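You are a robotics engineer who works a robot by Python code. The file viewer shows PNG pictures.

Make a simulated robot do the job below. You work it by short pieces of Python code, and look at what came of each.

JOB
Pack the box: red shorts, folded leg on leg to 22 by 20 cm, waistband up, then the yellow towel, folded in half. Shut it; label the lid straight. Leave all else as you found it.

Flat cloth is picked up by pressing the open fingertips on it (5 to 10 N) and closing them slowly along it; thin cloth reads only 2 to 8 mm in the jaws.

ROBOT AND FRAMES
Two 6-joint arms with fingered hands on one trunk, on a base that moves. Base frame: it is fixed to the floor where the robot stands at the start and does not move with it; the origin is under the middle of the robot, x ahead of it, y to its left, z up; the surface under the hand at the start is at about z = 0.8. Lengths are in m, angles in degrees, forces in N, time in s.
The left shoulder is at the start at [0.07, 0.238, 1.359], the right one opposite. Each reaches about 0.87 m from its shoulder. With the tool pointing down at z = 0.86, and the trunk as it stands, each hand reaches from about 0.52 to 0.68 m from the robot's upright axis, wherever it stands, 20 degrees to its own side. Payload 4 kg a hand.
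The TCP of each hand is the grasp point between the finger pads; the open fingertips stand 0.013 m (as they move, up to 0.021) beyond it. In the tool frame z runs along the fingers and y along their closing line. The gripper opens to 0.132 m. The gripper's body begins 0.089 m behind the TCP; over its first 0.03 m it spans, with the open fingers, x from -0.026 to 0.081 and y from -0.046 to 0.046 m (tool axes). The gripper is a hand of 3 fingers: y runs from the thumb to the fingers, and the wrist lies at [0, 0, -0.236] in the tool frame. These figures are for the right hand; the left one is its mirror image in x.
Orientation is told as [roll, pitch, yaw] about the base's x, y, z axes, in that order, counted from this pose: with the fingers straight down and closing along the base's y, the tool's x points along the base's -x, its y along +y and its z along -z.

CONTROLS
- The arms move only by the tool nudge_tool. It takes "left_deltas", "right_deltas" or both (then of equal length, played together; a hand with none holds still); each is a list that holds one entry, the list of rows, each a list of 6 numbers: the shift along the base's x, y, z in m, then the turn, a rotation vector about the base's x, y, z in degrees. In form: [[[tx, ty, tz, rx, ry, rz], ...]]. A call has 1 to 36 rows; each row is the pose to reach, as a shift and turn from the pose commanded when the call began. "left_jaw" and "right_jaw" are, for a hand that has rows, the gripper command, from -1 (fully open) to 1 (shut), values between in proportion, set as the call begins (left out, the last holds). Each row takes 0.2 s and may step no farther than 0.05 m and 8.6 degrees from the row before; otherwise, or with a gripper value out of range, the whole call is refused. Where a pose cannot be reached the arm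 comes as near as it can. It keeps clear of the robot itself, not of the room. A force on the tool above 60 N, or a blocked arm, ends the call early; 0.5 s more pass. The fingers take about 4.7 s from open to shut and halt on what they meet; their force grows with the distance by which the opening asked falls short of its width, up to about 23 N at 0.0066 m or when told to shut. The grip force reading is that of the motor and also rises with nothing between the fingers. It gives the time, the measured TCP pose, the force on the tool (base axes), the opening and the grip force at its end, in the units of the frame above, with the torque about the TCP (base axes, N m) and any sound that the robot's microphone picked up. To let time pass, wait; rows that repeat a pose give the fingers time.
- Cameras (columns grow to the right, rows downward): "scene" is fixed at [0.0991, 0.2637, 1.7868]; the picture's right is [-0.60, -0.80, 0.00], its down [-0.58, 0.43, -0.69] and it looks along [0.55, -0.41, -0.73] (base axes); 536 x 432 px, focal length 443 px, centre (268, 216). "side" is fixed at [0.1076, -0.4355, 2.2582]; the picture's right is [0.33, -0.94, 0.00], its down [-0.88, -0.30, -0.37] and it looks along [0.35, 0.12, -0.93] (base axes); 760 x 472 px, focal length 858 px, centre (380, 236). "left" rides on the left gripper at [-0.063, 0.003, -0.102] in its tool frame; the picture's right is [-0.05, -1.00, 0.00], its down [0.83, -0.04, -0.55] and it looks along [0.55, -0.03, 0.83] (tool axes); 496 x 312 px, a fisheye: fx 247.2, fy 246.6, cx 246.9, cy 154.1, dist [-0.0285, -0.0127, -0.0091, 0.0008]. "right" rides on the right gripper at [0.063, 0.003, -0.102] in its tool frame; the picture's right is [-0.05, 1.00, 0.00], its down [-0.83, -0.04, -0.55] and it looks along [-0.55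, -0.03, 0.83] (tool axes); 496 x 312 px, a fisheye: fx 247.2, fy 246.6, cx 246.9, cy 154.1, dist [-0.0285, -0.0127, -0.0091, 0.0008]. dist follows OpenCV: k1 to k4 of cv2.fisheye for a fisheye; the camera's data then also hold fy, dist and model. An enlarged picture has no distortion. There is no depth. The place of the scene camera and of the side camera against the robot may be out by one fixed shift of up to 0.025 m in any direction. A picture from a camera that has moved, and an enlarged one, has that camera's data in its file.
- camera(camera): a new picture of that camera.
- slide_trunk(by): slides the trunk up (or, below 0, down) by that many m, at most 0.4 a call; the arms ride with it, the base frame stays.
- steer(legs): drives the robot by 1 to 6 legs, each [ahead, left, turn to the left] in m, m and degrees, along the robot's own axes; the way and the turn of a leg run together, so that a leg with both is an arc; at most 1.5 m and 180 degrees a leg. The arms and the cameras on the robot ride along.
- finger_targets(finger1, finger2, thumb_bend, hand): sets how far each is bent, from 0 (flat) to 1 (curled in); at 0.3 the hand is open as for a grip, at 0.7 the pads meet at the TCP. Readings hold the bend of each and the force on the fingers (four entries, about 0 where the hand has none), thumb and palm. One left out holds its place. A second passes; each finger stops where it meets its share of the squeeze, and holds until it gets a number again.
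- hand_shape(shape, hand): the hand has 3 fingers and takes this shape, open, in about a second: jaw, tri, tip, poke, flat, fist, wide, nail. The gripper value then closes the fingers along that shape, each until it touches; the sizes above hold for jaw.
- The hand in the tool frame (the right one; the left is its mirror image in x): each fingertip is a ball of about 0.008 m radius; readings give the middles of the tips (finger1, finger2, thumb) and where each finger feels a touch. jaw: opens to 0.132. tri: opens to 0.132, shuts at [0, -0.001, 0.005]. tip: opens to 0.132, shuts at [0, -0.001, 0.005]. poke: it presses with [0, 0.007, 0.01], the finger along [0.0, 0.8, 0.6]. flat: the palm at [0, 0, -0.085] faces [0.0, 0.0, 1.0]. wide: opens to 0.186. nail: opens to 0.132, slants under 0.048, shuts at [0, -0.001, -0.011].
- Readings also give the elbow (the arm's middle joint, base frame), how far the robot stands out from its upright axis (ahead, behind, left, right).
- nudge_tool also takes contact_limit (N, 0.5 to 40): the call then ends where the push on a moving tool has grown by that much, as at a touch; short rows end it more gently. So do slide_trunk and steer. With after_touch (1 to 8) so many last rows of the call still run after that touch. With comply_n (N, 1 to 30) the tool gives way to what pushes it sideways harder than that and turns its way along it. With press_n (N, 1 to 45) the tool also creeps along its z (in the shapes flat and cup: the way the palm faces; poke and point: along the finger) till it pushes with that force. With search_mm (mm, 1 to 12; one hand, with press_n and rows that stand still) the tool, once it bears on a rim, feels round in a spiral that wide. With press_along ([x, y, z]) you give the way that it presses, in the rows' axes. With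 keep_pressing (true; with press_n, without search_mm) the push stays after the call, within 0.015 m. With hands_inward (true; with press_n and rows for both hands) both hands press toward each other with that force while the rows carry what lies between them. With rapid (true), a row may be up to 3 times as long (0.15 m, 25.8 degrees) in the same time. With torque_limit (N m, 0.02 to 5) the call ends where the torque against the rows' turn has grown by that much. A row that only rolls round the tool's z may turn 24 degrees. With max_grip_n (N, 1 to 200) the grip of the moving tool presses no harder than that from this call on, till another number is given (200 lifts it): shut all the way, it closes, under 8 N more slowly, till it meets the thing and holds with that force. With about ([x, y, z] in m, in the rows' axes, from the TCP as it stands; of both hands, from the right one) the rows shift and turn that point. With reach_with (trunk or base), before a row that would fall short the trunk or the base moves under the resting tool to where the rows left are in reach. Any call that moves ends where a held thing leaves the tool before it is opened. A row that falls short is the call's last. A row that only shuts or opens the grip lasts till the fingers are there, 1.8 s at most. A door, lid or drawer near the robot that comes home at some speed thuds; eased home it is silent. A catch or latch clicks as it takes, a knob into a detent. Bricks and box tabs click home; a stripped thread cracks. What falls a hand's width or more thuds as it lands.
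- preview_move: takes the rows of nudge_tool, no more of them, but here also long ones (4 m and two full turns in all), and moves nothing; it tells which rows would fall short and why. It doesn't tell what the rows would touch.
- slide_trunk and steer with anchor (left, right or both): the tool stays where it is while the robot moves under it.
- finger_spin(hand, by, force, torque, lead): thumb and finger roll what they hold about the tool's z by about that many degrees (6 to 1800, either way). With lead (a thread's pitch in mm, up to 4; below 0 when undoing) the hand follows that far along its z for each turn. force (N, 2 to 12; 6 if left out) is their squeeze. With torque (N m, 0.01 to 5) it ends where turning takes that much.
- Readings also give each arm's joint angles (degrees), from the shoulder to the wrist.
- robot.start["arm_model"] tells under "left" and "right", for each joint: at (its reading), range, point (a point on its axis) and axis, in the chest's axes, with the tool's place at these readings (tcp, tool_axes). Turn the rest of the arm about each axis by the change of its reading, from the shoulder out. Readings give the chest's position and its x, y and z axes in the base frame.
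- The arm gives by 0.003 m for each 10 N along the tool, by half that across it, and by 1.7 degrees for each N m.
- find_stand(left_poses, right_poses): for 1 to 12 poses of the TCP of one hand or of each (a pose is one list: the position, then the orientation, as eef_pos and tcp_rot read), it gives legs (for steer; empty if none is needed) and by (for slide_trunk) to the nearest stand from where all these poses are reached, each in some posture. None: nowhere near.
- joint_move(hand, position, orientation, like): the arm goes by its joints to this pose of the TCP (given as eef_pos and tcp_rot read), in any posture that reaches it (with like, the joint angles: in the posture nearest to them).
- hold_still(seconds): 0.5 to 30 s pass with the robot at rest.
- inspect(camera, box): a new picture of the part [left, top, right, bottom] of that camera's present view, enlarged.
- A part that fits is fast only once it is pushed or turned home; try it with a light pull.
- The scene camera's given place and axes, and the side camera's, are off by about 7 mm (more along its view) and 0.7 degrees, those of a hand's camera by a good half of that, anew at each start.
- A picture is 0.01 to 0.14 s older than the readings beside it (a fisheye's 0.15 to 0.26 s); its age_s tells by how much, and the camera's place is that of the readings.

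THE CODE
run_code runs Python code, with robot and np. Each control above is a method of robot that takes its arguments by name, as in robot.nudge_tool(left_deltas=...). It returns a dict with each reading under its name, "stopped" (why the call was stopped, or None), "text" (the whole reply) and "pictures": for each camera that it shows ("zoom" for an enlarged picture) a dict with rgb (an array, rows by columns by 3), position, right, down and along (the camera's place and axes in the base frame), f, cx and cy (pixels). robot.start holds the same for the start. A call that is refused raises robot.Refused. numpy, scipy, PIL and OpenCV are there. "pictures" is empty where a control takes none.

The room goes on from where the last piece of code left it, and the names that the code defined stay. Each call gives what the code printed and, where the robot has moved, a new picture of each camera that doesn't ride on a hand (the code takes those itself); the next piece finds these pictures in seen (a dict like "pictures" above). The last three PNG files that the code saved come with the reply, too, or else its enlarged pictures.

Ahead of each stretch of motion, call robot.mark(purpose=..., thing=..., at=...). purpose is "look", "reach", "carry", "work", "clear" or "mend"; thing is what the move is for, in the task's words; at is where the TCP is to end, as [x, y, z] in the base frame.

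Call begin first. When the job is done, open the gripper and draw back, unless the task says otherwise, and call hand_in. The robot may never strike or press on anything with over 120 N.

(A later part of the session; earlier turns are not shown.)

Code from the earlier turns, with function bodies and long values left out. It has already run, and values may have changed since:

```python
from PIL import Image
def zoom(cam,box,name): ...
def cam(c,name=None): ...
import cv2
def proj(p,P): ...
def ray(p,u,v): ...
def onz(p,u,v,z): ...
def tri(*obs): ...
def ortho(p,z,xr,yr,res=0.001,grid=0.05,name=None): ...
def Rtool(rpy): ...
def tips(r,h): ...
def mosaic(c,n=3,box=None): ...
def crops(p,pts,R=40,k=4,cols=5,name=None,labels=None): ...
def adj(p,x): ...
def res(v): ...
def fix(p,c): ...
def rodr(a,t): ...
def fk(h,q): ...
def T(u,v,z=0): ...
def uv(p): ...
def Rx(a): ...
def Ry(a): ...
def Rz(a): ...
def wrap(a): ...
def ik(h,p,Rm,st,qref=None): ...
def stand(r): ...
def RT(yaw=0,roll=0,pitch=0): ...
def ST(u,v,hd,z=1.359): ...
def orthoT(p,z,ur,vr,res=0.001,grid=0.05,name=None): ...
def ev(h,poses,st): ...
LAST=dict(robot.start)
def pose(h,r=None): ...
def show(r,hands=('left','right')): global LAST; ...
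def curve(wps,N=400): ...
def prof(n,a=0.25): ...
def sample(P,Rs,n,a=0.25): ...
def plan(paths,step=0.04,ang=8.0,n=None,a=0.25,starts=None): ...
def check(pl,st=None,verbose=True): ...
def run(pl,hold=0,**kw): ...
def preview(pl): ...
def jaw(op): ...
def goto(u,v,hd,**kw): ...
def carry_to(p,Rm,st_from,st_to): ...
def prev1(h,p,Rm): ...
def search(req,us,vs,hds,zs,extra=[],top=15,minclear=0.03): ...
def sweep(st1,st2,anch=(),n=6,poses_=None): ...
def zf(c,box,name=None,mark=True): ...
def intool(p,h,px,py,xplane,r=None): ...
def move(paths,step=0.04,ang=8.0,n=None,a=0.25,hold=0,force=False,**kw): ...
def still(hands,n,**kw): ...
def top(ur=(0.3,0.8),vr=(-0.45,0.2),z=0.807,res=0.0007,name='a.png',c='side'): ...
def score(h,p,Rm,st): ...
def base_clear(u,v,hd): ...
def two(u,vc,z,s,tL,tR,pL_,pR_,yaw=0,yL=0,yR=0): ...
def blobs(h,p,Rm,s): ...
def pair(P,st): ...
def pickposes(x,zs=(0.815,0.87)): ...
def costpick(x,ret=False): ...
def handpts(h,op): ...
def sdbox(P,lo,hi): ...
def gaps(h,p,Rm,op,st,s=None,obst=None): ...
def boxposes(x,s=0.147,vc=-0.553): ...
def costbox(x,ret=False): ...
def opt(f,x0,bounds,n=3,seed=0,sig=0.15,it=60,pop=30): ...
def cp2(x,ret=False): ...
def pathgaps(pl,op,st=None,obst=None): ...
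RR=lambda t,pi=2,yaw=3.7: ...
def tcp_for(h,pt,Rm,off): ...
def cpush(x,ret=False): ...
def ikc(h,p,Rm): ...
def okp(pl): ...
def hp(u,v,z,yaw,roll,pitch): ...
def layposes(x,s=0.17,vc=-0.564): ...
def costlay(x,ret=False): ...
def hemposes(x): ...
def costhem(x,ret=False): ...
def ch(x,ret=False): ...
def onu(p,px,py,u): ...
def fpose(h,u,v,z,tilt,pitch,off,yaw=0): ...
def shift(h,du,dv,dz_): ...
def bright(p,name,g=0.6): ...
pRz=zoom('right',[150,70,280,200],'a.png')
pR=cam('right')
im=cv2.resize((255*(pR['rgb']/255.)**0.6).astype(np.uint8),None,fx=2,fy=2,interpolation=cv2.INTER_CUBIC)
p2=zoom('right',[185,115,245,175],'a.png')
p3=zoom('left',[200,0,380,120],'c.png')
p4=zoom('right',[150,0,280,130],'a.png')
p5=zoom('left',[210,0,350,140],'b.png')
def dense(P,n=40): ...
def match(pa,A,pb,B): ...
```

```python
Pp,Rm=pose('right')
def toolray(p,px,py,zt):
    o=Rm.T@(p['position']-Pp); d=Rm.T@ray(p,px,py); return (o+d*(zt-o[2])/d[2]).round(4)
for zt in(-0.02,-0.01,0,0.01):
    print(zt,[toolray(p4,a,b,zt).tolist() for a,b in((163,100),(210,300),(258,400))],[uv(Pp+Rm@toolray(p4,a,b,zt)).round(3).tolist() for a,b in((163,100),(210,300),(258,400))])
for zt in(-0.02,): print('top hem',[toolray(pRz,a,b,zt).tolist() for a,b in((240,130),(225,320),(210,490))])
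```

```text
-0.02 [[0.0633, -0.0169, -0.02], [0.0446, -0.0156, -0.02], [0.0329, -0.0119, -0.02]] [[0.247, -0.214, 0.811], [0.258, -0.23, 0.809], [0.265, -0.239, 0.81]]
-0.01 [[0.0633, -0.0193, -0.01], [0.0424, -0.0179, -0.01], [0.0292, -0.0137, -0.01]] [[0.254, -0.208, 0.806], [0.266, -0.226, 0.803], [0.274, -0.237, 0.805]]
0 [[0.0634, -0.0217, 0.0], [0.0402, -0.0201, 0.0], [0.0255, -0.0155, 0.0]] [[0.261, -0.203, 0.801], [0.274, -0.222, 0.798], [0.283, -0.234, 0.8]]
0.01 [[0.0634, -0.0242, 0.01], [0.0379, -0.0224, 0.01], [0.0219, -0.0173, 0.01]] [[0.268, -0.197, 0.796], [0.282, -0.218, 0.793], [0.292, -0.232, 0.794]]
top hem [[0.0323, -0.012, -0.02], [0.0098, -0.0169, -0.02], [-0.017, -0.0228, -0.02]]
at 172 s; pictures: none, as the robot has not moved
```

```python
for h in('left','right'):
    show(robot.finger_targets(finger1=0.8,finger2=0.8,thumb_bend=0.70,hand=h),(h,))
    print(LAST[h+'_fingertips'],LAST[h+'_bend'])
pLz=zoom('left',[130,20,400,290],'a.png'); pRz=zoom('right',[100,20,370,290],'b.png'); zf('side',[150,250,390,472],'c.png')
```

```text
t=173.4 stopped=None base [-0.3243 -0.1358  1.2692] hd -6.5
  left uvz [ 0.3026 -0.1215  0.8093] yaw,roll,pitch [-89.8 -36.8 -70.1] F [-1.2  0.4 -0.2] open 0.0397 grip 0.2 ff [0.1, 0.1, 0.1, 0.0, 0.0, 0.0] q [4.1, -4.4, 0.0, 77.1, 69.5, -31.2, -68.4]
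[[-0.0124, 0.0432, 0.0125], [0.0131, 0.0439, 0.0111], [-0.0001, -0.0095, 0.004]] [0.47, 0.47, 0.7]
t=174.8 stopped=None base [-0.3242 -0.1359  1.2692] hd -6.5
  right uvz [ 0.3021 -0.2552  0.8093] yaw,roll,pitch [-90.   34.1 -70.2] F [-0.6 -0.1 -0.4] open 0.0384 grip 0.0 ff [0.0, 0.0, 0.0, 0.0, 0.0, 0.0] q [11.6, -4.5, 0.0, 68.1, 72.5, -39.7, -75.3]
[[0.0121, 0.043, 0.012], [-0.012, 0.05, 0.0129], [0.0001, -0.0086, 0.0041]] [0.47, 0.43, 0.7]
a.png (496, 496, 3) {'position': array([ 0.2009, -0.0944,  0.8535]), 'right': array([-0.3665, -0.0767, -0.9273]), 'down': array([-0.052 ,  0.9968, -0.0619]), 'along': array([ 0.9289,  0.0256, -0.3693]), 'f': 327.0, 'cx': 204.8, 'cy': 245.4, 'age_s': 0.248}
b.png (496, 496, 3) {'position': array([ 0.2124, -0.2428,  0.8526]), 'right': array([ 0.3677, -0.0108,  0.9298]), 'down': array([ 0.079 , -0.996 , -0.0428]), 'along': array([ 0.9266,  0.0891, -0.3654]), 'f': 333.5, 'cx': 276.5, 'cy': 245.5, 'age_s': 0.244}
at 176 s; pictures: scene, side, a.png, b.png, c.png
```

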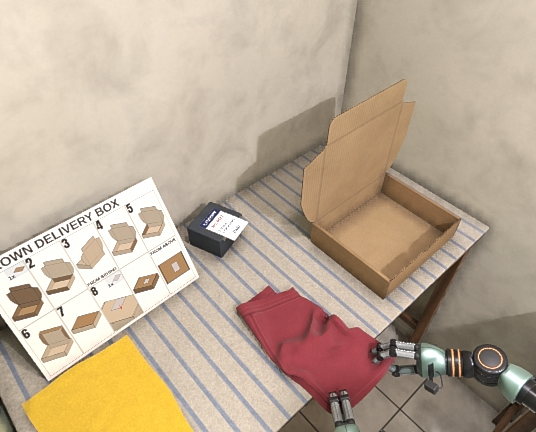

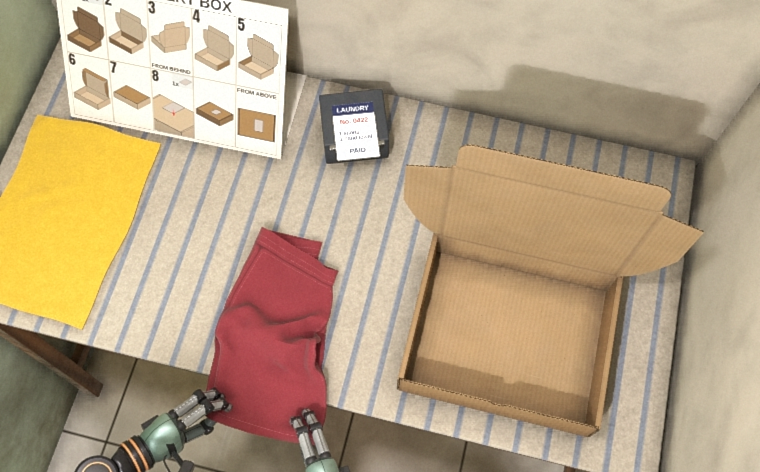

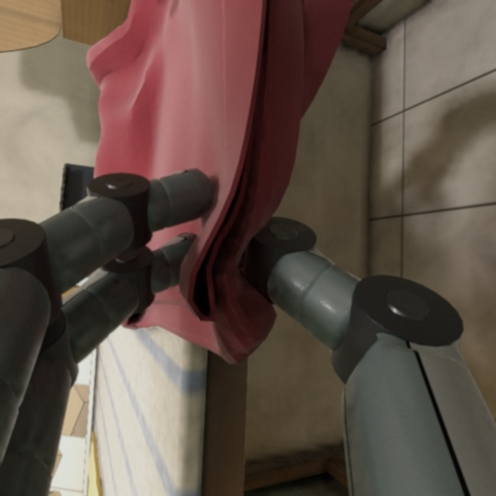

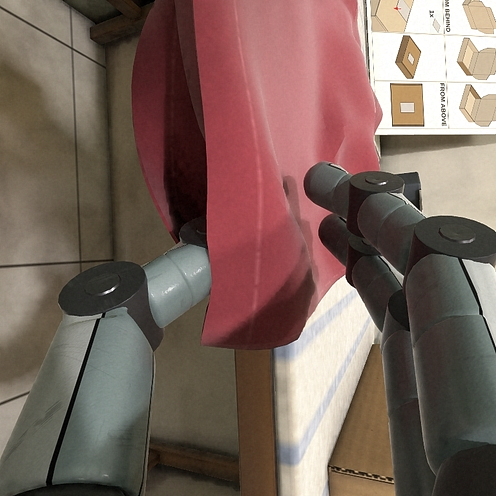

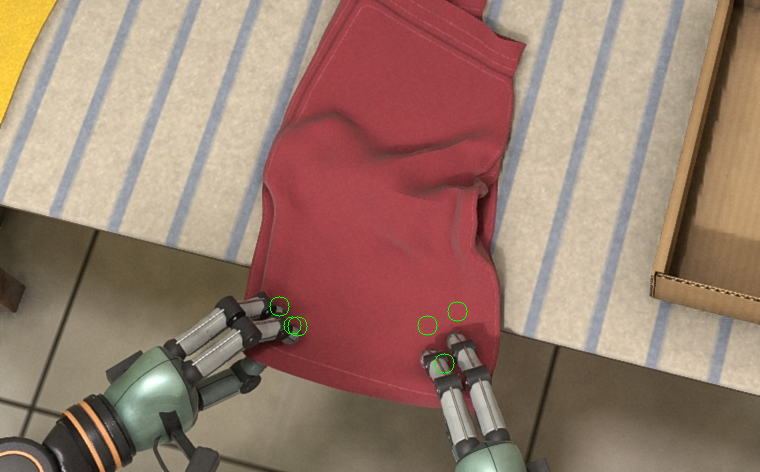

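```python
show(robot.hold_still(seconds=0.8))
for h in('left','right'): print(LAST[h+'_fingertips'],LAST[h+'_bend'])
pLz=zoom('left',[130,20,400,290],'a.png'); pRz=zoom('right',[100,20,370,290],'b.png'); bright(pLz,'a.png',0.7); top((0.22,0.68),(-0.40,0.0),0.81,0.0007,'c.png')
```

```text
t=177.9 stopped=None base [-0.3242 -0.1358  1.2692] hd -6.5
  left uvz [ 0.3028 -0.122   0.8093] yaw,roll,pitch [-89.8 -36.8 -70.1] F [-0.5 -1.4 -0.3] open 0.0059 grip 0.1 ff [0.0, 0.0, 0.0, 0.1, 0.0, 0.0] q [4.1, -4.5, 0.0, 77.0, 69.5, -31.2, -68.4]
  right uvz [ 0.3023 -0.2547  0.8093] yaw,roll,pitch [-90.   34.1 -70.2] F [-0.1  1.7 -0.2] open 0.0057 grip 0.1 ff [0.0, 0.0, 0.0, 0.1, 0.0, 0.0] q [11.6, -4.5, 0.0, 68.0, 72.5, -39.7, -75.4]
[[-0.0111, -0.0022, -0.0038], [0.0119, -0.0019, -0.003], [0.0002, -0.0155, 0.0062]] [0.76, 0.76, 0.68]
[[0.0128, -0.0024, -0.0055], [-0.0114, 0.0, -0.0015], [-0.0005, -0.0163, 0.0054]] [0.77, 0.75, 0.68]
a.png (496, 496, 3) {'position': array([ 0.2009, -0.0945,  0.8535]), 'right': array([-0.3669, -0.0769, -0.9271]), 'down': array([-0.052 ,  0.9968, -0.0622]), 'along': array([ 0.9288,  0.0254, -0.3696]), 'f': 327.0, 'cx': 204.8, 'cy': 245.4, 'age_s': 0.222}
b.png (496, 496, 3) {'position': array([ 0.2126, -0.2425,  0.8526]), 'right': array([ 0.3676, -0.0108,  0.9299]), 'down': array([ 0.0792, -0.996 , -0.0429]), 'along': array([ 0.9266,  0.0894, -0.3652]), 'f': 333.5, 'cx': 276.5, 'cy': 245.5, 'age_s': 0.235}
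at 178 s; pictures: scene, side, b.png, a.png, c.png
```

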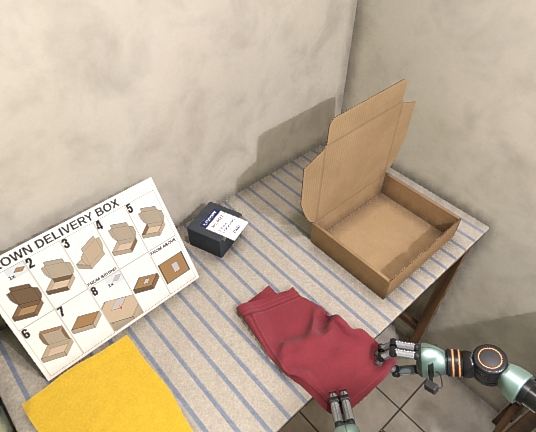

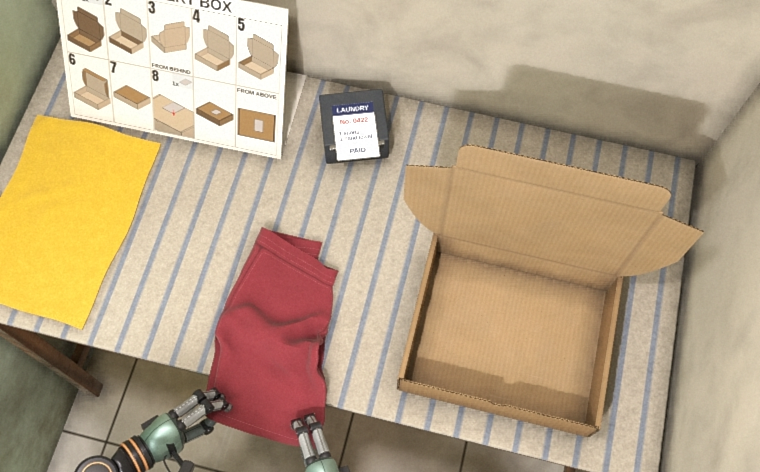

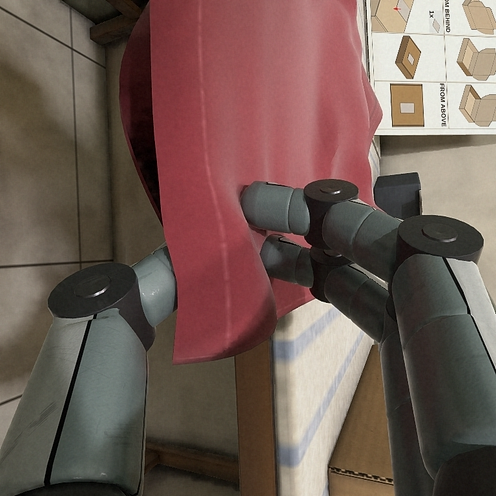

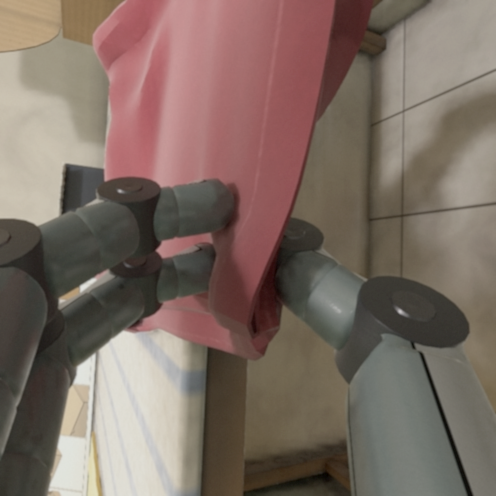

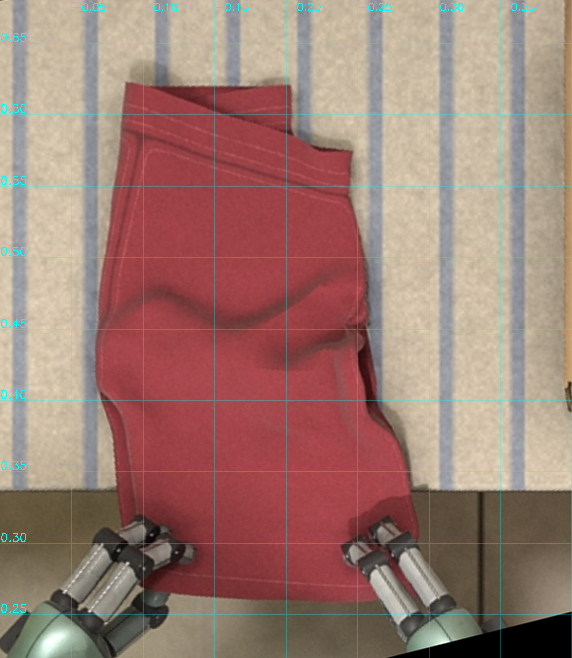

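```python
sH=0.131; vc=-0.562
def lp(x,u,z,dp=0):
    tL_,tR_,pL_,pR_,yL,yR=x[4:10]
    return {'left':hp(u,vc+sH/2,z,yL,-tL_,pL_+dp),'right':hp(u,vc-sH/2,z,yR,tR_,pR_+dp)}
def lays(x): return [lp(x,0.545,0.826),lp(x,0.585,0.83),lp(x,0.46,0.89)]
def costlay2(x,ret=False):
    st=ST(*x[:4]); sc=[]
    for P in lays(x): sc+=pair(P,st)+[min(gaps(h,*P[h],0.02,st).values())*1000 for h in P]
    if ret: return np.round(sc).reshape(3,-1),base_clear(*x[:3]),[[ik(h,*P[h],st)['q'].round(0) if ik(h,*P[h],st) else None for h in P] for P in lays(x)]
    sc=np.array(sc)
    return np.sqrt((np.maximum(0,8-sc)**2).sum())+max(0,0.045-base_clear(*x[:3]))*2000+0.004*((x[4]-37)**2+(x[5]-34)**2)+0.05*(max(x[6],0)+max(x[7],0))+0.006*(x[8]**2+x[9]**2)
B=[(-0.2,0.15),(-0.3,0.05),(-75,-10),(1.0,1.45),(0,55),(-10,45),(-10,60),(-10,60),(-30,30),(-30,30)]
import time
t0=time.time(); res=[]
for sd in range(2):
    c,x=opt(costlay2,[0.0,-0.12,-45,1.15,35,10,20,40,0,0],B,seed=sd,it=45,pop=28,sig=0.1); res.append((c,x)); print(round(c,2),x.round(3),time.time()-t0); print(costlay2(x,True))
```

```text
22.78 [ -0.059  -0.119 -36.432   1.001  32.763   2.396   1.667  41.3    -2.827  -9.819] 7.68114709854126
(array([[14., 11., 17.,  8.,  2.],
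       [17.,  6., 17.,  3.,  6.],
       [-1., 15., 17., 17., -2.]]), np.float64(0.04602366496395893), [[array([  61.,   -9.,   63.,   19., -100.,   48.]), array([ 63., -12.,  53.,   9., -78., -18.])], [array([ 68.,  -6.,  50.,  22., -95.,  44.]), array([ 76., -12.,  28.,  11., -66., -17.])], [array([  58.,  -19.,   81.,   11., -114.,   54.]), array([ 57.,  -8.,  81.,  12., -99., -16.])]])
22.84 [ -0.051  -0.117 -37.369   1.005  29.625  -1.618  -0.665  39.98    0.651  -6.426] 15.066412925720215
(array([[13., 10., 15.,  8.,  3.],
       [17.,  6., 15.,  3.,  7.],
       [-2., 13., 15., 22., -1.]]), np.float64(0.047419111549089066), [[array([  61.,  -10.,   63.,   16., -102.,   53.]), array([ 63., -13.,  53.,   6., -79., -20.])], [array([ 68.,  -6.,  50.,  19., -97.,  50.]), array([ 76., -14.,  28.,   8., -66., -19.])], [array([  59.,  -20.,   80.,    9., -117.,   59.]), array([  57.,  -10.,   81.,    9., -100.,  -19.])]])
at 178 s; pictures: none, as the robot has not moved
```

```python
def lays(x): return [lp(x,0.54,0.826),lp(x,0.578,0.826)]
def costlay2(x,ret=False):
    sc=[]
    for du,dv in((0,0),) if ret else ((0,0),(-0.012,0.008)):
        st=ST(x[0]+du,x[1]+dv,x[2],x[3])
        for P in lays(x): sc+=pair(P,st)+[min(v for k,v in gaps(h,*P[h],0.02,st).items() if k!='table')*600 for h in P]
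    if ret: return np.round(sc).reshape(2,-1),base_clear(*x[:3]),[[ik(h,*P[h],st)['q'].round(0) if ik(h,*P[h],st) else None for h in P] for P in lays(x)],[{k:round(v,3) for k,v in gaps(h,*P[h],0.02,st).items() if v<0.03} for P in lays(x) for h in P]
    sc=np.array(sc)
    return np.sqrt((np.maximum(0,8-sc)**2).sum())+max(0,0.04-base_clear(*x[:3]))*2000+0.004*((x[4]-37)**2+(x[5]-34)**2)+0.04*(max(x[6],0)+max(x[7],0))+0.006*(x[8]**2+x[9]**2)
for vc in(-0.562,-0.555):
  for sd in range(2):
    c,x=opt(costlay2,[-0.02,-0.12,-42,1.12,35,10,15,40,0,0],B,seed=sd,it=50,pop=28,sig=0.08); print(vc,round(c,2),x.round(3).tolist()); print(*costlay2(x,True),sep='\n')
```

```text
-0.562 4.03 [-0.014, -0.122, -40.864, 1.068, 32.673, 14.505, 3.634, 50.038, 1.384, -6.746]
[[ 9. 15. 32.  9.  9.]
 [16. 13. 32.  8. 13.]]
0.04064047820397487
[[array([  42.,  -11.,   85.,   11., -101.,   51.]), array([ 51.,  -8.,  59.,  32., -74., -35.])], [array([ 47.,  -7.,  77.,  15., -97.,  51.]), array([ 60., -10.,  43.,  33., -66., -38.])]]
[{'lw': 0.015, 'table': -0.006}, {'front': 0.014, 'rw': 0.022, 'table': -0.002, 'sidetab': 0.026}, {'lw': 0.015, 'lid': 0.013, 'flaps': 0.022, 'table': 0.008}, {'rw': 0.022, 'table': -0.002}]
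-0.562 3.54 [0.029, -0.12, -46.382, 1.064, 33.254, 19.505, 3.764, 48.328, 1.847, -9.479]
[[ 8. 12. 34.  8.  9.]
 [12. 11. 34.  8.  9.]]
0.042562042037567735
[[array([  35.,  -10.,  100.,   10., -106.,   56.]), array([ 51., -11.,  60.,  34., -80., -36.])], [array([  39.,   -4.,   93.,   15., -103.,   56.]), array([ 59., -12.,  44.,  34., -72., -38.])]]
[{'lw': 0.014, 'table': -0.039}, {'front': 0.017, 'rw': 0.016, 'table': -0.001, 'sidetab': 0.03}, {'lw': 0.014, 'lid': 0.014, 'flaps': 0.022, 'table': -0.028}, {'rw': 0.016, 'table': -0.001}]
-0.555 3.54 [0.009, -0.12, -44.098, 1.055, 33.57, 17.779, 2.823, 47.798, 3.634, -7.491]
[[ 9. 13. 34.  9. 11.]
 [12. 11. 34.  8. 14.]]
0.041225948316632864
[[array([  38.,  -10.,   96.,   11., -106.,   57.]), array([ 53., -10.,  59.,  33., -80., -34.])], [array([  42.,   -4.,   89.,   16., -103.,   57.]), array([ 61., -12.,  43.,  33., -72., -37.])]]
[{'lw': 0.015, 'table': -0.037}, {'front': 0.019, 'rw': 0.023, 'table': -0.001, 'sidetab': 0.023}, {'lw': 0.015, 'lid': 0.014, 'flaps': 0.023, 'table': -0.024}, {'rw': 0.023, 'table': -0.001}]
-0.555 3.13 [0.051, -0.121, -48.764, 1.073, 34.429, 20.259, 2.563, 45.522, 4.187, -7.312]
[[ 8.  9. 36.  8. 11.]
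 [11.  9. 36.  8. 11.]]
0.04410559677095761
[[array([  29.,   -9.,  107.,   10., -107.,   60.]), array([ 51., -12.,  59.,  34., -84., -38.])], [array([  33.,   -2.,  102.,   17., -104.,   61.]), array([ 59., -14.,  43.,  34., -76., -40.])]]
[{'lw': 0.014, 'table': -0.05}, {'front': 0.023, 'rw': 0.019, 'table': 0.0}, {'lw': 0.014, 'lid': 0.014, 'flaps': 0.023, 'table': -0.041}, {'rw': 0.019, 'table': 0.0}]
at 178 s; pictures: none, as the robot has not moved
```

```python
def lays(x): return [lp(x,0.54,0.834),lp(x,0.576,0.834)]
def costlay2(x,ret=False):
    sc=[]
    for du,dv in((0,0),) if ret else ((0,0),(-0.012,0.008)):
        st=ST(x[0]+du,x[1]+dv,x[2],x[3])
        for P in lays(x): sc+=pair(P,st)+[min(v for k,v in gaps(h,*P[h],0.02,st).items())*600 for h in P]
    if ret: return np.round(sc).reshape(2,-1),base_clear(*x[:3]),[[ik(h,*P[h],st)['q'].round(0) if ik(h,*P[h],st) else None for h in P] for P in lays(x)],[{k:round(v,3) for k,v in gaps(h,*P[h],0.02,st).items() if v<0.03} for P in lays(x) for h in P],[uv(ik(h,*P[h],st)['el']).round(3) for P in lays(x) for h in P]
    sc=np.array(sc)
    return np.sqrt((np.maximum(0,8-sc)**2).sum())+max(0,0.04-base_clear(*x[:3]))*2000+0.004*((x[4]-37)**2+(x[5]-34)**2)+0.04*(max(x[6],0)+max(x[7],0))+0.006*(x[8]**2+x[9]**2)
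for vc in(-0.558,):
  for sd,x0 in enumerate([[-0.02,-0.12,-42,1.12,35,10,15,40,0,0],[0.04,-0.12,-48,1.16,35,15,10,40,0,0],[0.08,-0.13,-53,1.18,35,15,10,40,0,0]]):
    c,x=opt(costlay2,x0,B,seed=sd,it=50,pop=28,sig=0.07); print(vc,round(c,2),x.round(3).tolist()); print(*costlay2(x,True),sep='\n')
```

```text
-0.558 6.82 [-0.022, -0.125, -35.982, 1.077, 37.009, 15.652, -0.016, 37.685, -0.332, -12.785]
[[ 7. 17. 28.  9.  7.]
 [14. 16. 28.  7.  7.]]
0.04045145639893178
[[array([ 45., -12.,  78.,  18., -97.,  49.]), array([ 54.,  -6.,  59.,  24., -83., -21.])], [array([ 50.,  -9.,  70.,  22., -93.,  47.]), array([ 63.,  -7.,  42.,  23., -75., -23.])]]
[{'lw': 0.017, 'table': 0.014}, {'table': 0.011}, {'lw': 0.017, 'lid': 0.012, 'flaps': 0.013, 'table': 0.015}, {'table': 0.011}]
[array([ 0.326, -0.169,  0.876]), array([ 0.135, -0.493,  0.917]), array([ 0.355, -0.163,  0.895]), array([ 0.156, -0.498,  0.959])]
-0.558 5.79 [0.06, -0.132, -45.92, 1.168, 40.298, 16.642, -0.57, 35.787, 0.312, -8.077]
[[ 7.  8. 34.  8.  7.]
 [19.  9. 34.  7.  7.]]
0.040176982450034426
[[array([ 19.,  -7., 103.,  20., -91.,  53.]), array([ 46., -12.,  58.,  24., -82., -35.])], [array([ 23.,  -2.,  97.,  25., -89.,  53.]), array([ 54., -13.,  42.,  24., -75., -36.])]]
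[{'lw': 0.013, 'table': 0.014}, {'table': 0.012}, {'lw': 0.013, 'lid': 0.012, 'flaps': 0.013, 'table': 0.014}, {'table': 0.012}]
[array([ 0.339, -0.138,  0.877]), array([ 0.154, -0.476,  0.971]), array([ 0.375, -0.132,  0.885]), array([ 0.177, -0.489,  1.01 ])]
-0.558 5.11 [0.101, -0.149, -49.72, 1.189, 40.085, 22.923, -0.709, 38.296, 0.582, -4.318]
[[ 7.  8. 38.  8.  7.]
 [21.  8. 38.  7.  7.]]
0.04093236266477568
[[array([  8.,  -6., 113.,  19., -90.,  55.]), array([ 43., -12.,  57.,  33., -86., -45.])], [array([ 12.,   0., 108.,  25., -88.,  57.]), array([ 51., -13.,  42.,  33., -79., -47.])]]
[{'lw': 0.013, 'table': 0.014}, {'rw': 0.021, 'table': 0.011}, {'lw': 0.013, 'lid': 0.012, 'flaps': 0.013, 'table': 0.014}, {'rw': 0.021, 'table': 0.011}]
[array([ 0.348, -0.129,  0.879]), array([ 0.165, -0.492,  0.98 ]), array([ 0.391, -0.12 ,  0.883]), array([ 0.188, -0.506,  1.017])]
at 178 s; pictures: none, as the robot has not moved
```

```python
vc=-0.558; S2=(0.02,-0.127,-41); zc2=1.125; st2=ST(*S2,zc2); st=stand(LAST)
def travel(x): return {'left':hp(0.47,vc+sH/2,zc2-0.165,x[4],-x[0],x[2]),'right':hp(0.47,vc-sH/2,zc2-0.165,x[5],x[1],x[3])}
def ct(x,ret=False):
    P=travel(x); sc=np.array(pair(P,st2)+[min(v for k,v in gaps(h,*P[h],0.01,ST(*S2,zc2)).items())*600 for h in P])
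    if ret: return sc.round(),[ik(h,*P[h],st2)['q'].round(0) for h in P],[uv(ik(h,*P[h],st2)['el']).round(3) for h in P]
    return np.sqrt((np.maximum(0,10-sc)**2).sum())+0.004*((x[0]-37)**2+(x[1]-34)**2)+0.002*((x[2]-25)**2+(x[3]-35)**2)+0.006*(x[4]**2+x[5]**2)
c,xt=opt(ct,[37,20,25,45,0,-5],[(10,55),(0,45),(0,70),(0,70),(-30,30),(-30,30)],it=30,pop=24,sig=0.1)
print(c,xt.round(1),*ct(xt,True),sep='\n')
PT=travel(xt); PTn={h:carry_to(*PT[h],st,st2) for h in PT}
for h in PTn: print(h,uv(PTn[h][0]).round(3))
P={'left':[hp(0.298,-0.123,0.87,0,-37,58),PTn['left']],'right':[hp(0.298,-0.254,0.87,0,34,62),PTn['right']]}
pl_=plan(P,step=0.03,ang=6)
print(check(pl_),okp(pl_)); pathgaps(pl_,0.005)
print('spacing',np.linalg.norm(pl_['left'][0]-pl_['right'][0],axis=1).round(4))
print([np.round(pair({h:(pl_[h][0][i],pl_[h][1][i].as_matrix()) for h in pl_},st)).tolist() for i in range(len(pl_['left'][0]))])
```

```text
4.436179556759146
[ 54.8  32.1   0.   40.8 -17.4  -1.9]
[10. 10. 38. 11. 28.]
[array([  34.,   -9.,  104.,   41., -104.,   50.]), array([  58.,    3.,   62.,   54., -105.,  -31.])]
[array([ 0.348, -0.162,  0.88 ]), array([ 0.122, -0.55 ,  0.981])]
left [ 0.254 -0.182  1.104]
right [ 0.328 -0.29   1.104]
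 plan left rows 17 margin 8 maxdq 11 v range 0.00 0.06 bad [] qend [  34.   -9.  104.   41. -104.   50.] elbow [-0.03  0.02  1.02]
 plan right rows 17 margin 5 maxdq 9 v range -0.47 -0.36 bad [] qend [  58.    3.   62.   54. -105.  -31.] elbow [-0.   -0.43  1.12]
True True
  gaps left {'table': 0.019}
  gaps right {'table': 0.02, 'sidetab': 0.047}
spacing [0.1327 0.1325 0.1321 0.1315 0.1307 0.1298 0.1286 0.1273 0.1261 0.1251 0.1245 0.1245 0.1255 0.1273 0.1291 0.1305 0.131 ]
[[11.0, 7.0, 38.0], [11.0, 7.0, 38.0], [10.0, 6.0, 38.0], [10.0, 6.0, 38.0], [9.0, 5.0, 37.0], [9.0, 7.0, 37.0], [9.0, 10.0, 36.0], [9.0, 14.0, 36.0], [8.0, 17.0, 35.0], [9.0, 21.0, 35.0], [10.0, 23.0, 34.0], [10.0, 21.0, 34.0], [10.0, 17.0, 35.0], [10.0, 14.0, 36.0], [10.0, 12.0, 37.0], [10.0, 11.0, 37.0], [10.0, 10.0, 38.0]]
at 178 s; pictures: scene, side
```

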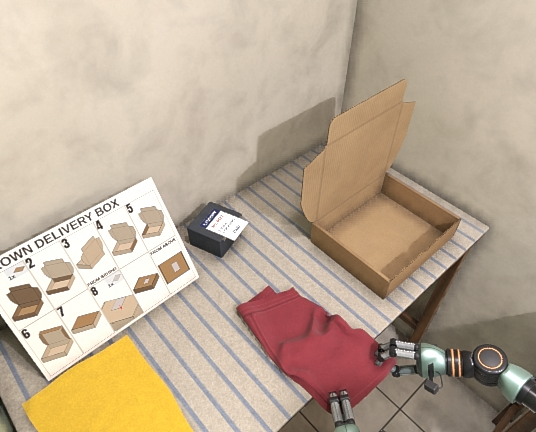

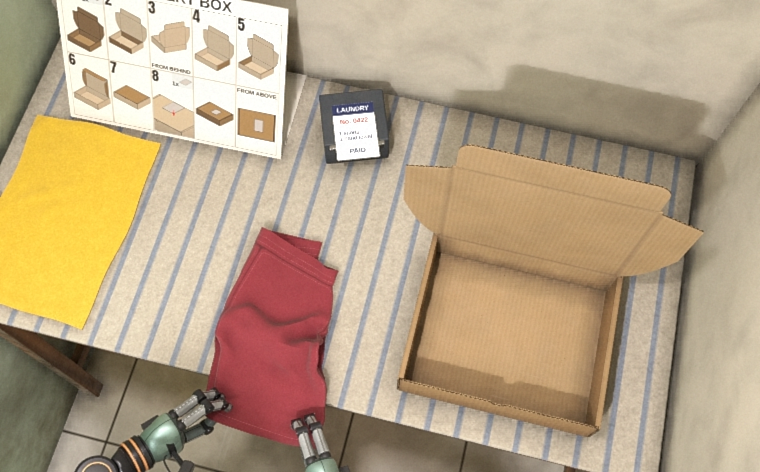

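```python
def travel(x): return {'left':hp(ut,vc+sH/2,zc2-dzz,x[4],-x[0],x[2]),'right':hp(ut,vc-sH/2,zc2-dzz,x[5],x[1],x[3])}
def ct(x,ret=False):
    P=travel(x); sc=np.array(pair(P,st2))
    if ret: return sc.round(),[ik(h,*P[h],st2)['q'].round(0) for h in P],[uv(ik(h,*P[h],st2)['el']).round(3) for h in P]
    return np.sqrt((np.maximum(0,7-sc)**2).sum())+0.004*((x[0]-37)**2+(x[1]-34)**2)+0.002*((x[2]-25)**2+(x[3]-35)**2)+0.006*(x[4]**2+x[5]**2)
for S2,zc2 in(((0.02,-0.127,-41),1.125),((-0.022,-0.125,-36),1.08)):
  st2=ST(*S2,zc2)
  for ut,dzz in((0.52,0.195),(0.52,0.24),(0.52,0.29),(0.55,0.2)):
    c,xt=opt(ct,[37,20,25,45,0,-5],[(10,55),(0,45),(-10,70),(0,70),(-30,30),(-30,30)],it=25,pop=20,sig=0.1)
    print(S2,ut,dzz,round(c,2),xt.round(1),*ct(xt,True))
```

```text
(0.02, -0.127, -41) 0.52 0.195 1.6 [47.9 30.5  6.9 37.8 -8.1 -1.2] [ 7. 18. 38.] [array([  34.,  -10.,  103.,   26., -100.,   46.]), array([ 67.,  -2.,  40.,  46., -96., -39.])] [array([ 0.341, -0.165,  0.879]), array([ 0.153, -0.544,  1.027])]
(0.02, -0.127, -41) 0.52 0.24 1.78 [47.3 30.   2.  38.9 -5.6 -1.3] [ 7. 18. 38.] [array([ 30.,  -9., 100.,  27., -96.,  48.]), array([ 62.,  -2.,  40.,  46., -92., -43.])] [array([ 0.331, -0.151,  0.866]), array([ 0.146, -0.539,  1.004])]
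(0.02, -0.127, -41) 0.52 0.29 1.86 [46.8 28.7  3.4 38.8 -8.2 -0.4] [ 7. 13. 38.] [array([ 26.,  -8.,  97.,  28., -91.,  41.]), array([ 61.,  -2.,  35.,  45., -87., -48.])] [array([ 0.321, -0.136,  0.853]), array([ 0.144, -0.535,  0.995])]
(0.02, -0.127, -41) 0.55 0.2 0.89 [44.  29.4 10.9 40.8 -4.2 -2. ] [ 7.  8. 38.] [array([ 35., -11., 101.,  18., -99.,  45.]), array([ 71.,  -3.,  30.,  46., -88., -43.])] [array([ 0.345, -0.172,  0.886]), array([ 0.163, -0.541,  1.05 ])]
(-0.022, -0.125, -36) 0.52 0.195 1.55 [44.2 31.8  2.6 39.4 -6.2 -3.1] [ 7. 12. 38.] [array([  44.,  -12.,   86.,   25., -100.,   46.]), array([ 70.,   2.,  34.,  48., -91., -40.])] [array([ 0.325, -0.166,  0.874]), array([ 0.138, -0.548,  0.997])]
(-0.022, -0.125, -36) 0.52 0.24 1.9 [38.7 26.6 -1.8 36.  -5.4 -2.5] [ 7. 14. 38.] [array([ 44., -12.,  80.,  22., -99.,  47.]), array([ 66.,   0.,  36.,  42., -88., -39.])] [array([ 0.325, -0.167,  0.875]), array([ 0.138, -0.537,  0.975])]
(-0.022, -0.125, -36) 0.52 0.29 1.96 [46.2 27.7  3.  38.6 -7.5 -4.7] [ 7. 15. 38.] [array([ 34., -10.,  82.,  28., -88.,  37.]), array([ 60.,   1.,  37.,  44., -82., -42.])] [array([ 0.303, -0.138,  0.837]), array([ 0.127, -0.533,  0.947])]
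(-0.022, -0.125, -36) 0.55 0.2 1.08 [40.2 29.7  8.5 44.3 -4.2 -4.8] [ 7.  9. 38.] [array([ 46., -12.,  83.,  17., -97.,  42.]), array([ 70.,   0.,  31.,  48., -82., -42.])] [array([ 0.33 , -0.172,  0.883]), array([ 0.143, -0.541,  0.997])]
at 178 s; pictures: none, as the robot has not moved
```

```python
S2=(0.02,-0.127,-41); zc2=1.125; st2=ST(*S2,zc2); ut,dzz=0.52,0.195
xt=[46.5,28,7,38,-7,-1]; print(*ct(xt,True))
PT=travel(xt); PTn={h:carry_to(*PT[h],st,st2) for h in PT}
P={'left':[hp(0.305,-0.124,0.87,0,-38,56),PTn['left']],'right':[hp(0.305,-0.254,0.87,0,33,60),PTn['right']]}
pl_=plan(P,step=0.024,ang=6)
assert check(pl_) and okp(pl_); pathgaps(pl_,0.005)
print('spacing',np.linalg.norm(pl_['left'][0]-pl_['right'][0],axis=1).round(4))
robot.mark(purpose='carry',thing='red shorts',at=T(0.54,vc+sH/2,0.834).tolist())
still(('left','right'),2,left_jaw=1,right_jaw=1)
for h in('left','right'): print(LAST[h+'_fingertips'],LAST[h+'_bend'])
run(pl_)
cam('left','a.png'); cam('right','b.png')
```

```text
[ 5. 19. 38.] [array([  34.,  -11.,  103.,   23., -102.,   46.]), array([ 65.,  -2.,  46.,  44., -96., -37.])] [array([ 0.337, -0.171,  0.881]), array([ 0.151, -0.539,  1.015])]
 plan left rows 16 margin 3 maxdq 12 v range -0.01 0.06 bad [] qend [  34.  -11.  103.   23. -102.   46.] elbow [-0.04  0.01  1.03]
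 plan right rows 16 margin 4 maxdq 11 v range -0.43 -0.36 bad [] qend [ 65.  -2.  46.  44. -96. -37.] elbow [ 0.02 -0.4   1.16]
  gaps left {'table': 0.019}
  gaps right {'table': 0.02, 'sidetab': 0.049}
spacing [0.1327 0.1324 0.1317 0.1307 0.1298 0.1286 0.1273 0.1258 0.1245 0.1237 0.1235 0.1245 0.1265 0.1287 0.1304 0.131 ]
t=178.7 stopped=None base [-0.3243 -0.1358  1.2692] hd -6.5
  left uvz [ 0.3027 -0.1215  0.8093] yaw,roll,pitch [-89.8 -36.8 -70.1] F [-0.8 -0.   0. ] open 0.0044 grip 23.1 ff [0.0, 0.0, 0.1, 0.0, 0.0, 0.0] q [4.1, -4.4, 0.0, 77.0, 69.6, -31.2, -68.5]
  right uvz [ 0.302  -0.2553  0.8092] yaw,roll,pitch [-90.   34.1 -70.2] F [-0.7  0.3 -0.2] open 0.004 grip 23.4 ff [0.0, 0.1, 0.0, 0.1, 0.0, 0.0] q [11.6, -4.5, 0.0, 68.0, 72.5, -39.7, -75.3]
   left joints allow a turn about the tool's z of: [100.0, -240.0] | right joints allow a turn about the tool's z of: [240.0, -90.0]
[[-0.0115, 0.0063, 0.002], [0.0116, 0.0059, 0.0016], [-0.0005, -0.0078, 0.0038]] [0.72, 0.72, 0.7]
[[0.012, 0.0042, 0.0009], [-0.0111, 0.0053, 0.0022], [0.0004, -0.0077, 0.0042]] [0.73, 0.72, 0.7]
t=182.4 stopped=None base [-0.3225 -0.1362  1.2692] hd -6.5
  left uvz [ 0.2954 -0.1543  1.0741] yaw,roll,pitch [-54.9 -37.3 -31.4] F [-0.5  0.1 -0.8] open 0.004 grip 23.1 ff [0.0, 0.1, 0.0, 0.0, 0.0, 0.1] q [33.4, -11.7, 0.0, 104.3, 22.6, -101.6, 46.0]
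  right uvz [ 0.3689 -0.2628  1.0746] yaw,roll,pitch [-53.2  43.8 -15.7] F [-0.7  0.2  0.1] open 0.003 grip 23.0 ff [0.0, 0.0, 0.0, 0.1, 0.0, 0.1] q [63.4, -2.2, 0.0, 48.3, 44.3, -97.4, -36.0]
   left joints allow a turn about the tool's z of: [210.0, -120.0] | right joints allow a turn about the tool's z of: [200.0, -130.0]
at 183 s; pictures: scene, side, a.png, b.png
```

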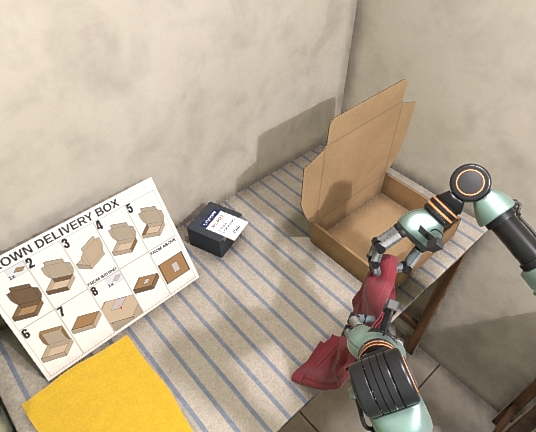

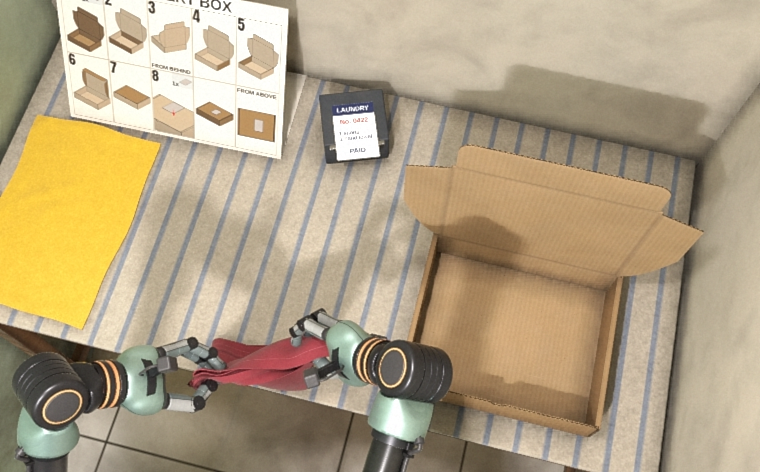

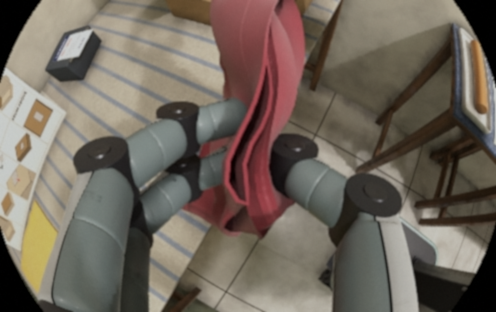

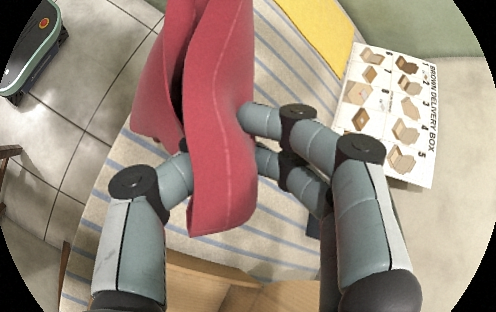

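```python
S1=(-0.28,-0.127,-41)
st=stand(LAST)
sweep((st[0],st[1],st[2],st[3]+0.08),ST(*S1,st[3]+0.08))
show(robot.slide_trunk(by=0.08))
zf('scene',[270,200,500,432],'a.png')
goto(*S1)
zf('scene',[356,130,536,330],'b.png'); zf('side',[330,330,700,472],'c.png')
```

```text
0.0 gap 0.08 | l tcp [ 0.3  -0.15  1.07] mg 2 el [-0.08  0.01  1.08] | r tcp [ 0.37 -0.26  1.07] mg 21 el [ 0.01 -0.4   1.21]
0.2 gap 0.07 | l tcp [ 0.3  -0.23  1.07] mg 2 el [-0.05 -0.01  1.08] | r tcp [ 0.36 -0.34  1.07] mg 21 el [-0.02 -0.44  1.21]
0.4 gap 0.05 | l tcp [ 0.29 -0.3   1.07] mg 2 el [-0.03 -0.04  1.08] | r tcp [ 0.34 -0.42  1.07] mg 21 el [-0.05 -0.47  1.21]
0.6 gap 0.04 | l tcp [ 0.27 -0.37  1.07] mg 2 el [-0.01 -0.08  1.08] | r tcp [ 0.31 -0.49  1.07] mg 21 el [-0.08 -0.49  1.21]
0.8 gap 0.04 | l tcp [ 0.25 -0.43  1.07] mg 2 el [-0.   -0.11  1.08] | r tcp [ 0.27 -0.56  1.07] mg 21 el [-0.12 -0.52  1.21]
1.0 gap 0.04 | l tcp [ 0.22 -0.49  1.07] mg 2 el [ 0.01 -0.14  1.08] | r tcp [ 0.22 -0.62  1.07] mg 21 el [-0.16 -0.53  1.21]
t=184.4 stopped=None base [-0.3222 -0.1362  1.3492] hd -6.5
  left uvz [ 0.2952 -0.1539  1.1532] yaw,roll,pitch [-54.9 -37.3 -31.4] F [-0.5  0.3 -0.8] open 0.004 grip 23.2 ff [0.1, 0.1, 0.0, 0.0, 0.1, 0.0] q [33.3, -11.7, 0.0, 104.3, 22.6, -101.6, 46.0]
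  right uvz [ 0.3699 -0.2629  1.1536] yaw,roll,pitch [-53.2  43.8 -15.7] F [-1.1  0.6 -0.4] open 0.003 grip 23.2 ff [0.0, 0.0, 0.1, 0.1, 0.1, 0.0] q [63.4, -2.2, 0.0, 48.0, 44.2, -97.1, -36.2]
t=187.6 stopped=None base [-0.2749 -0.1444  1.3492] hd -41.8
  left uvz [ 0.2171 -0.5178  1.1539] yaw,roll,pitch [-101.9  -47.1    1.4] F [-0.5  0.4 -0.7] open 0.0038 grip 23.2 ff [0.0, 0.0, 0.0, 0.0, 0.1, 0.0] q [33.5, -11.7, 0.0, 104.3, 22.5, -101.8, 46.1]
  right uvz [ 0.2146 -0.6496  1.154 ] yaw,roll,pitch [-92.   26.7 -39. ] F [-0.3  0.7 -0.5] open 0.003 grip 22.8 ff [0.0, 0.0, 0.1, 0.0, 0.0, 0.0] q [63.5, -2.2, 0.0, 48.1, 44.3, -97.2, -36.1]
at 189 s; pictures: scene, side, a.png, b.png, c.png
```

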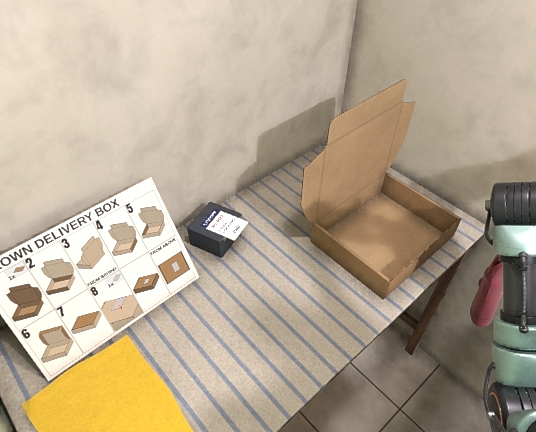

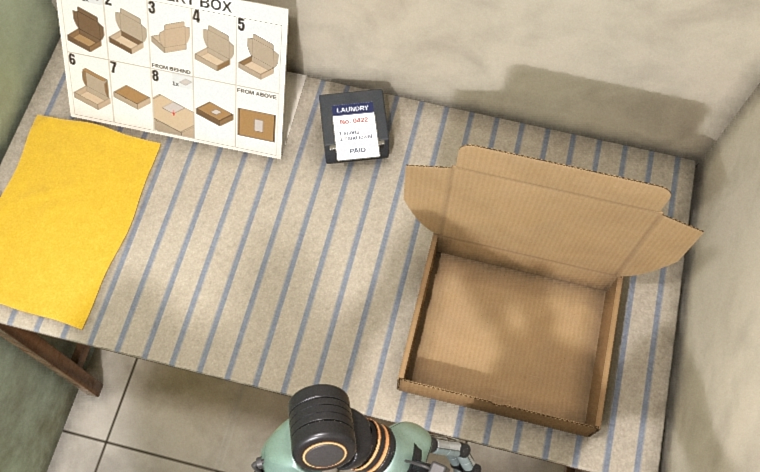

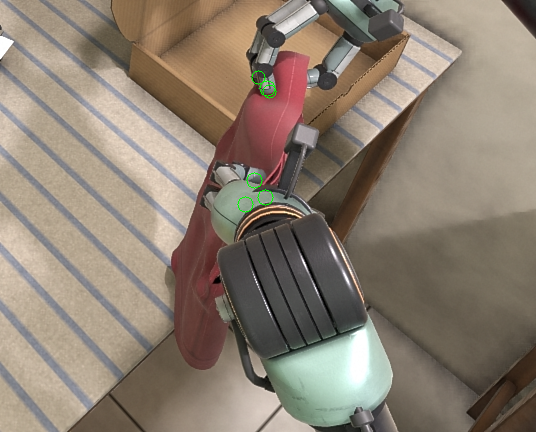

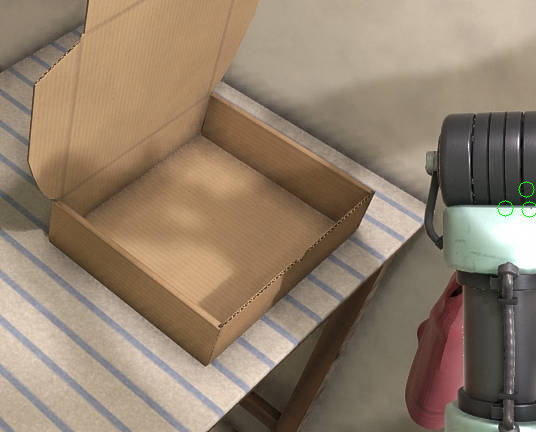

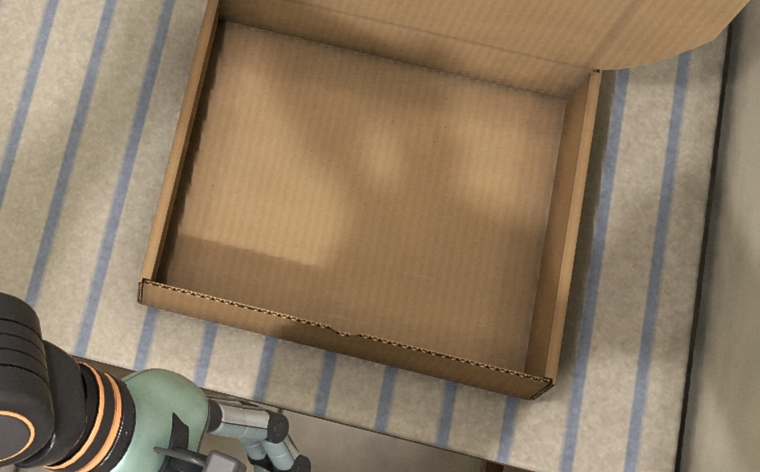

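```python
pLz=zoom('left',[130,0,400,270],'a.png'); bright(pLz,'a.png',0.7); pRz=zoom('right',[60,0,330,270],'b.png')
zf('scene',[440,220,536,350],'c.png')
print(base_clear(-0.2749,-0.1444,-41.8))
```

```text
a.png (496, 496, 3) {'position': array([ 0.2516, -0.4653,  1.2695]), 'right': array([-0.9958,  0.0178, -0.0898]), 'down': array([ 0.0379,  0.9731, -0.2274]), 'along': array([ 0.0833, -0.2298, -0.9697]), 'f': 321.7, 'cx': 201.8, 'cy': 296.4, 'age_s': 0.244}
b.png (496, 496, 3) {'position': array([ 0.199 , -0.6241,  1.2502]), 'right': array([ 0.8029, -0.0066,  0.5961]), 'down': array([-0.0466, -0.9976,  0.0518]), 'along': array([ 0.5943, -0.0694, -0.8013]), 'f': 277.7, 'cx': 371.6, 'cy': 300.6, 'age_s': 0.224}
0.01741194486194131
at 190 s; pictures: a.png, b.png, c.png
```

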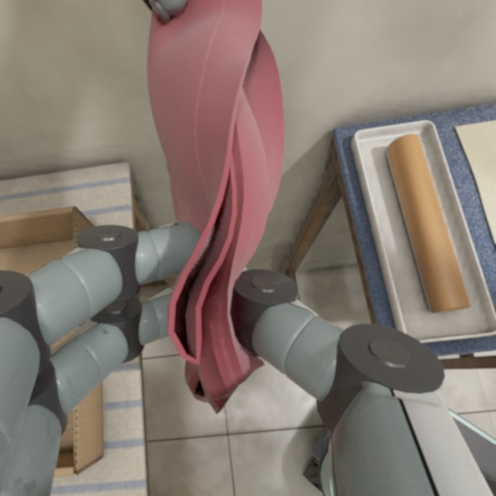

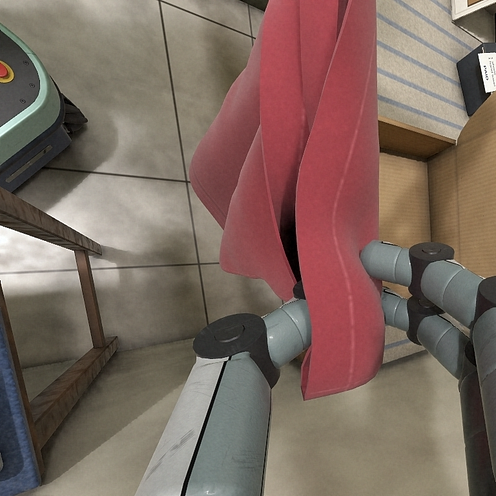

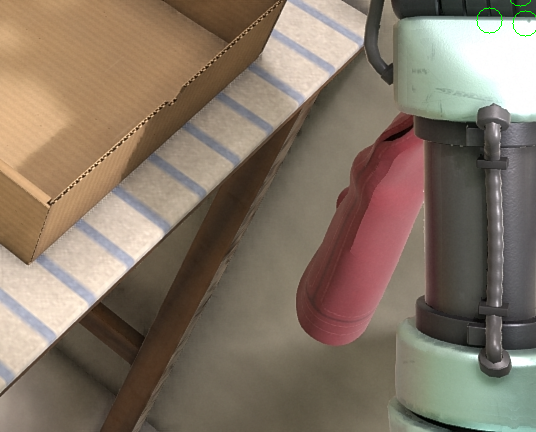

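```python
def bestlay(st_,x0=(37,17,0,37,0,-8),it=30):
    def f(y,ret=False):
        x=np.r_[0,0,0,0,y]; sc=[]
        for P in lays(x): sc+=pair(P,st_)+[min(v for k,v in gaps(h,*P[h],0.02,st_).items())*600 for h in P]
        sc=np.array(sc)
        if ret: return sc.round().reshape(2,-1)
        return np.sqrt((np.maximum(0,7-sc)**2).sum())+0.004*((x[4]-37)**2+(x[5]-34)**2)+0.04*(max(x[6],0)+max(x[7],0))+0.006*(x[8]**2+x[9]**2)
    c,y=opt(f,x0,B[4:],it=it,pop=20,sig=0.07); print(round(c,2),y.round(1),f(y,True).tolist()); return y
for s_,z_ in(((0.03,-0.127,-41),1.145),((0.03,-0.127,-41),1.16),((0.045,-0.13,-41),1.15)):
    print(s_,z_,base_clear(*s_)); bestlay(ST(*s_,z_))
st=stand(LAST); stl=(st[0],st[1],st[2],1.15)
Pn={h:carry_to(*pose(h),stl,st) for h in('left','right')}
for t in np.linspace(0,1,7):
    s_=tuple(np.array(stl)*(1-t)+np.array(ST(0.035,-0.128,-41,1.15))*t)
    print(round(t,2),[(uv(carry_to(*pose(h),s_,st)[0]).round(3).tolist(),{k:round(v,3) for k,v in gaps(h,*carry_to(*pose(h),s_,st),0.005,s_).items() if v<0.06}) for h in('left','right')])
```

```text
(0.03, -0.127, -41) 1.145 0.042871271186287405
5.05 [41.6 22.2 -1.6 39.9  0.2 -4.4] [[5.0, 19.0, 38.0, 6.0, 7.0], [16.0, 7.0, 38.0, 6.0, 7.0]]
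(0.03, -0.127, -41) 1.16 0.042871271186287405
5.09 [41.9 21.9 -0.  39.1 -1.5 -6.3] [[5.0, 18.0, 38.0, 6.0, 7.0], [16.0, 7.0, 38.0, 6.0, 7.0]]
(0.045, -0.13, -41) 1.15 0.04689379534760014
8.31 [43.8 23.7 -0.5 36.3 -2.2 -3.9] [[2.0, 19.0, 38.0, 5.0, 7.0], [14.0, 6.0, 38.0, 4.0, 7.0]]
0.0 [([0.217, -0.518, 0.955], {}), ([0.215, -0.65, 0.955], {'rwall': 0.035, 'sidetab': 0.054})]
0.17 [([0.27, -0.514, 0.955], {}), ([0.267, -0.646, 0.955], {'rwall': 0.039, 'sidetab': 0.054})]
0.33 [([0.322, -0.51, 0.955], {}), ([0.32, -0.642, 0.955], {'rwall': 0.042, 'sidetab': 0.054})]
0.5 [([0.375, -0.506, 0.955], {'front': 0.057}), ([0.373, -0.638, 0.955], {'rwall': 0.046, 'sidetab': 0.054})]
0.67 [([0.427, -0.502, 0.955], {}), ([0.426, -0.634, 0.955], {'front': 0.058, 'rwall': 0.05})]
0.83 [([0.48, -0.498, 0.955], {'table': 0.051}), ([0.479, -0.63, 0.955], {'rwall': 0.053})]
1.0 [([0.532, -0.494, 0.955], {'lid': 0.06, 'flaps': 0.057, 'table': 0.043}), ([0.532, -0.626, 0.955], {'rwall': 0.057})]
at 190 s; pictures: none, as the robot has not moved
```

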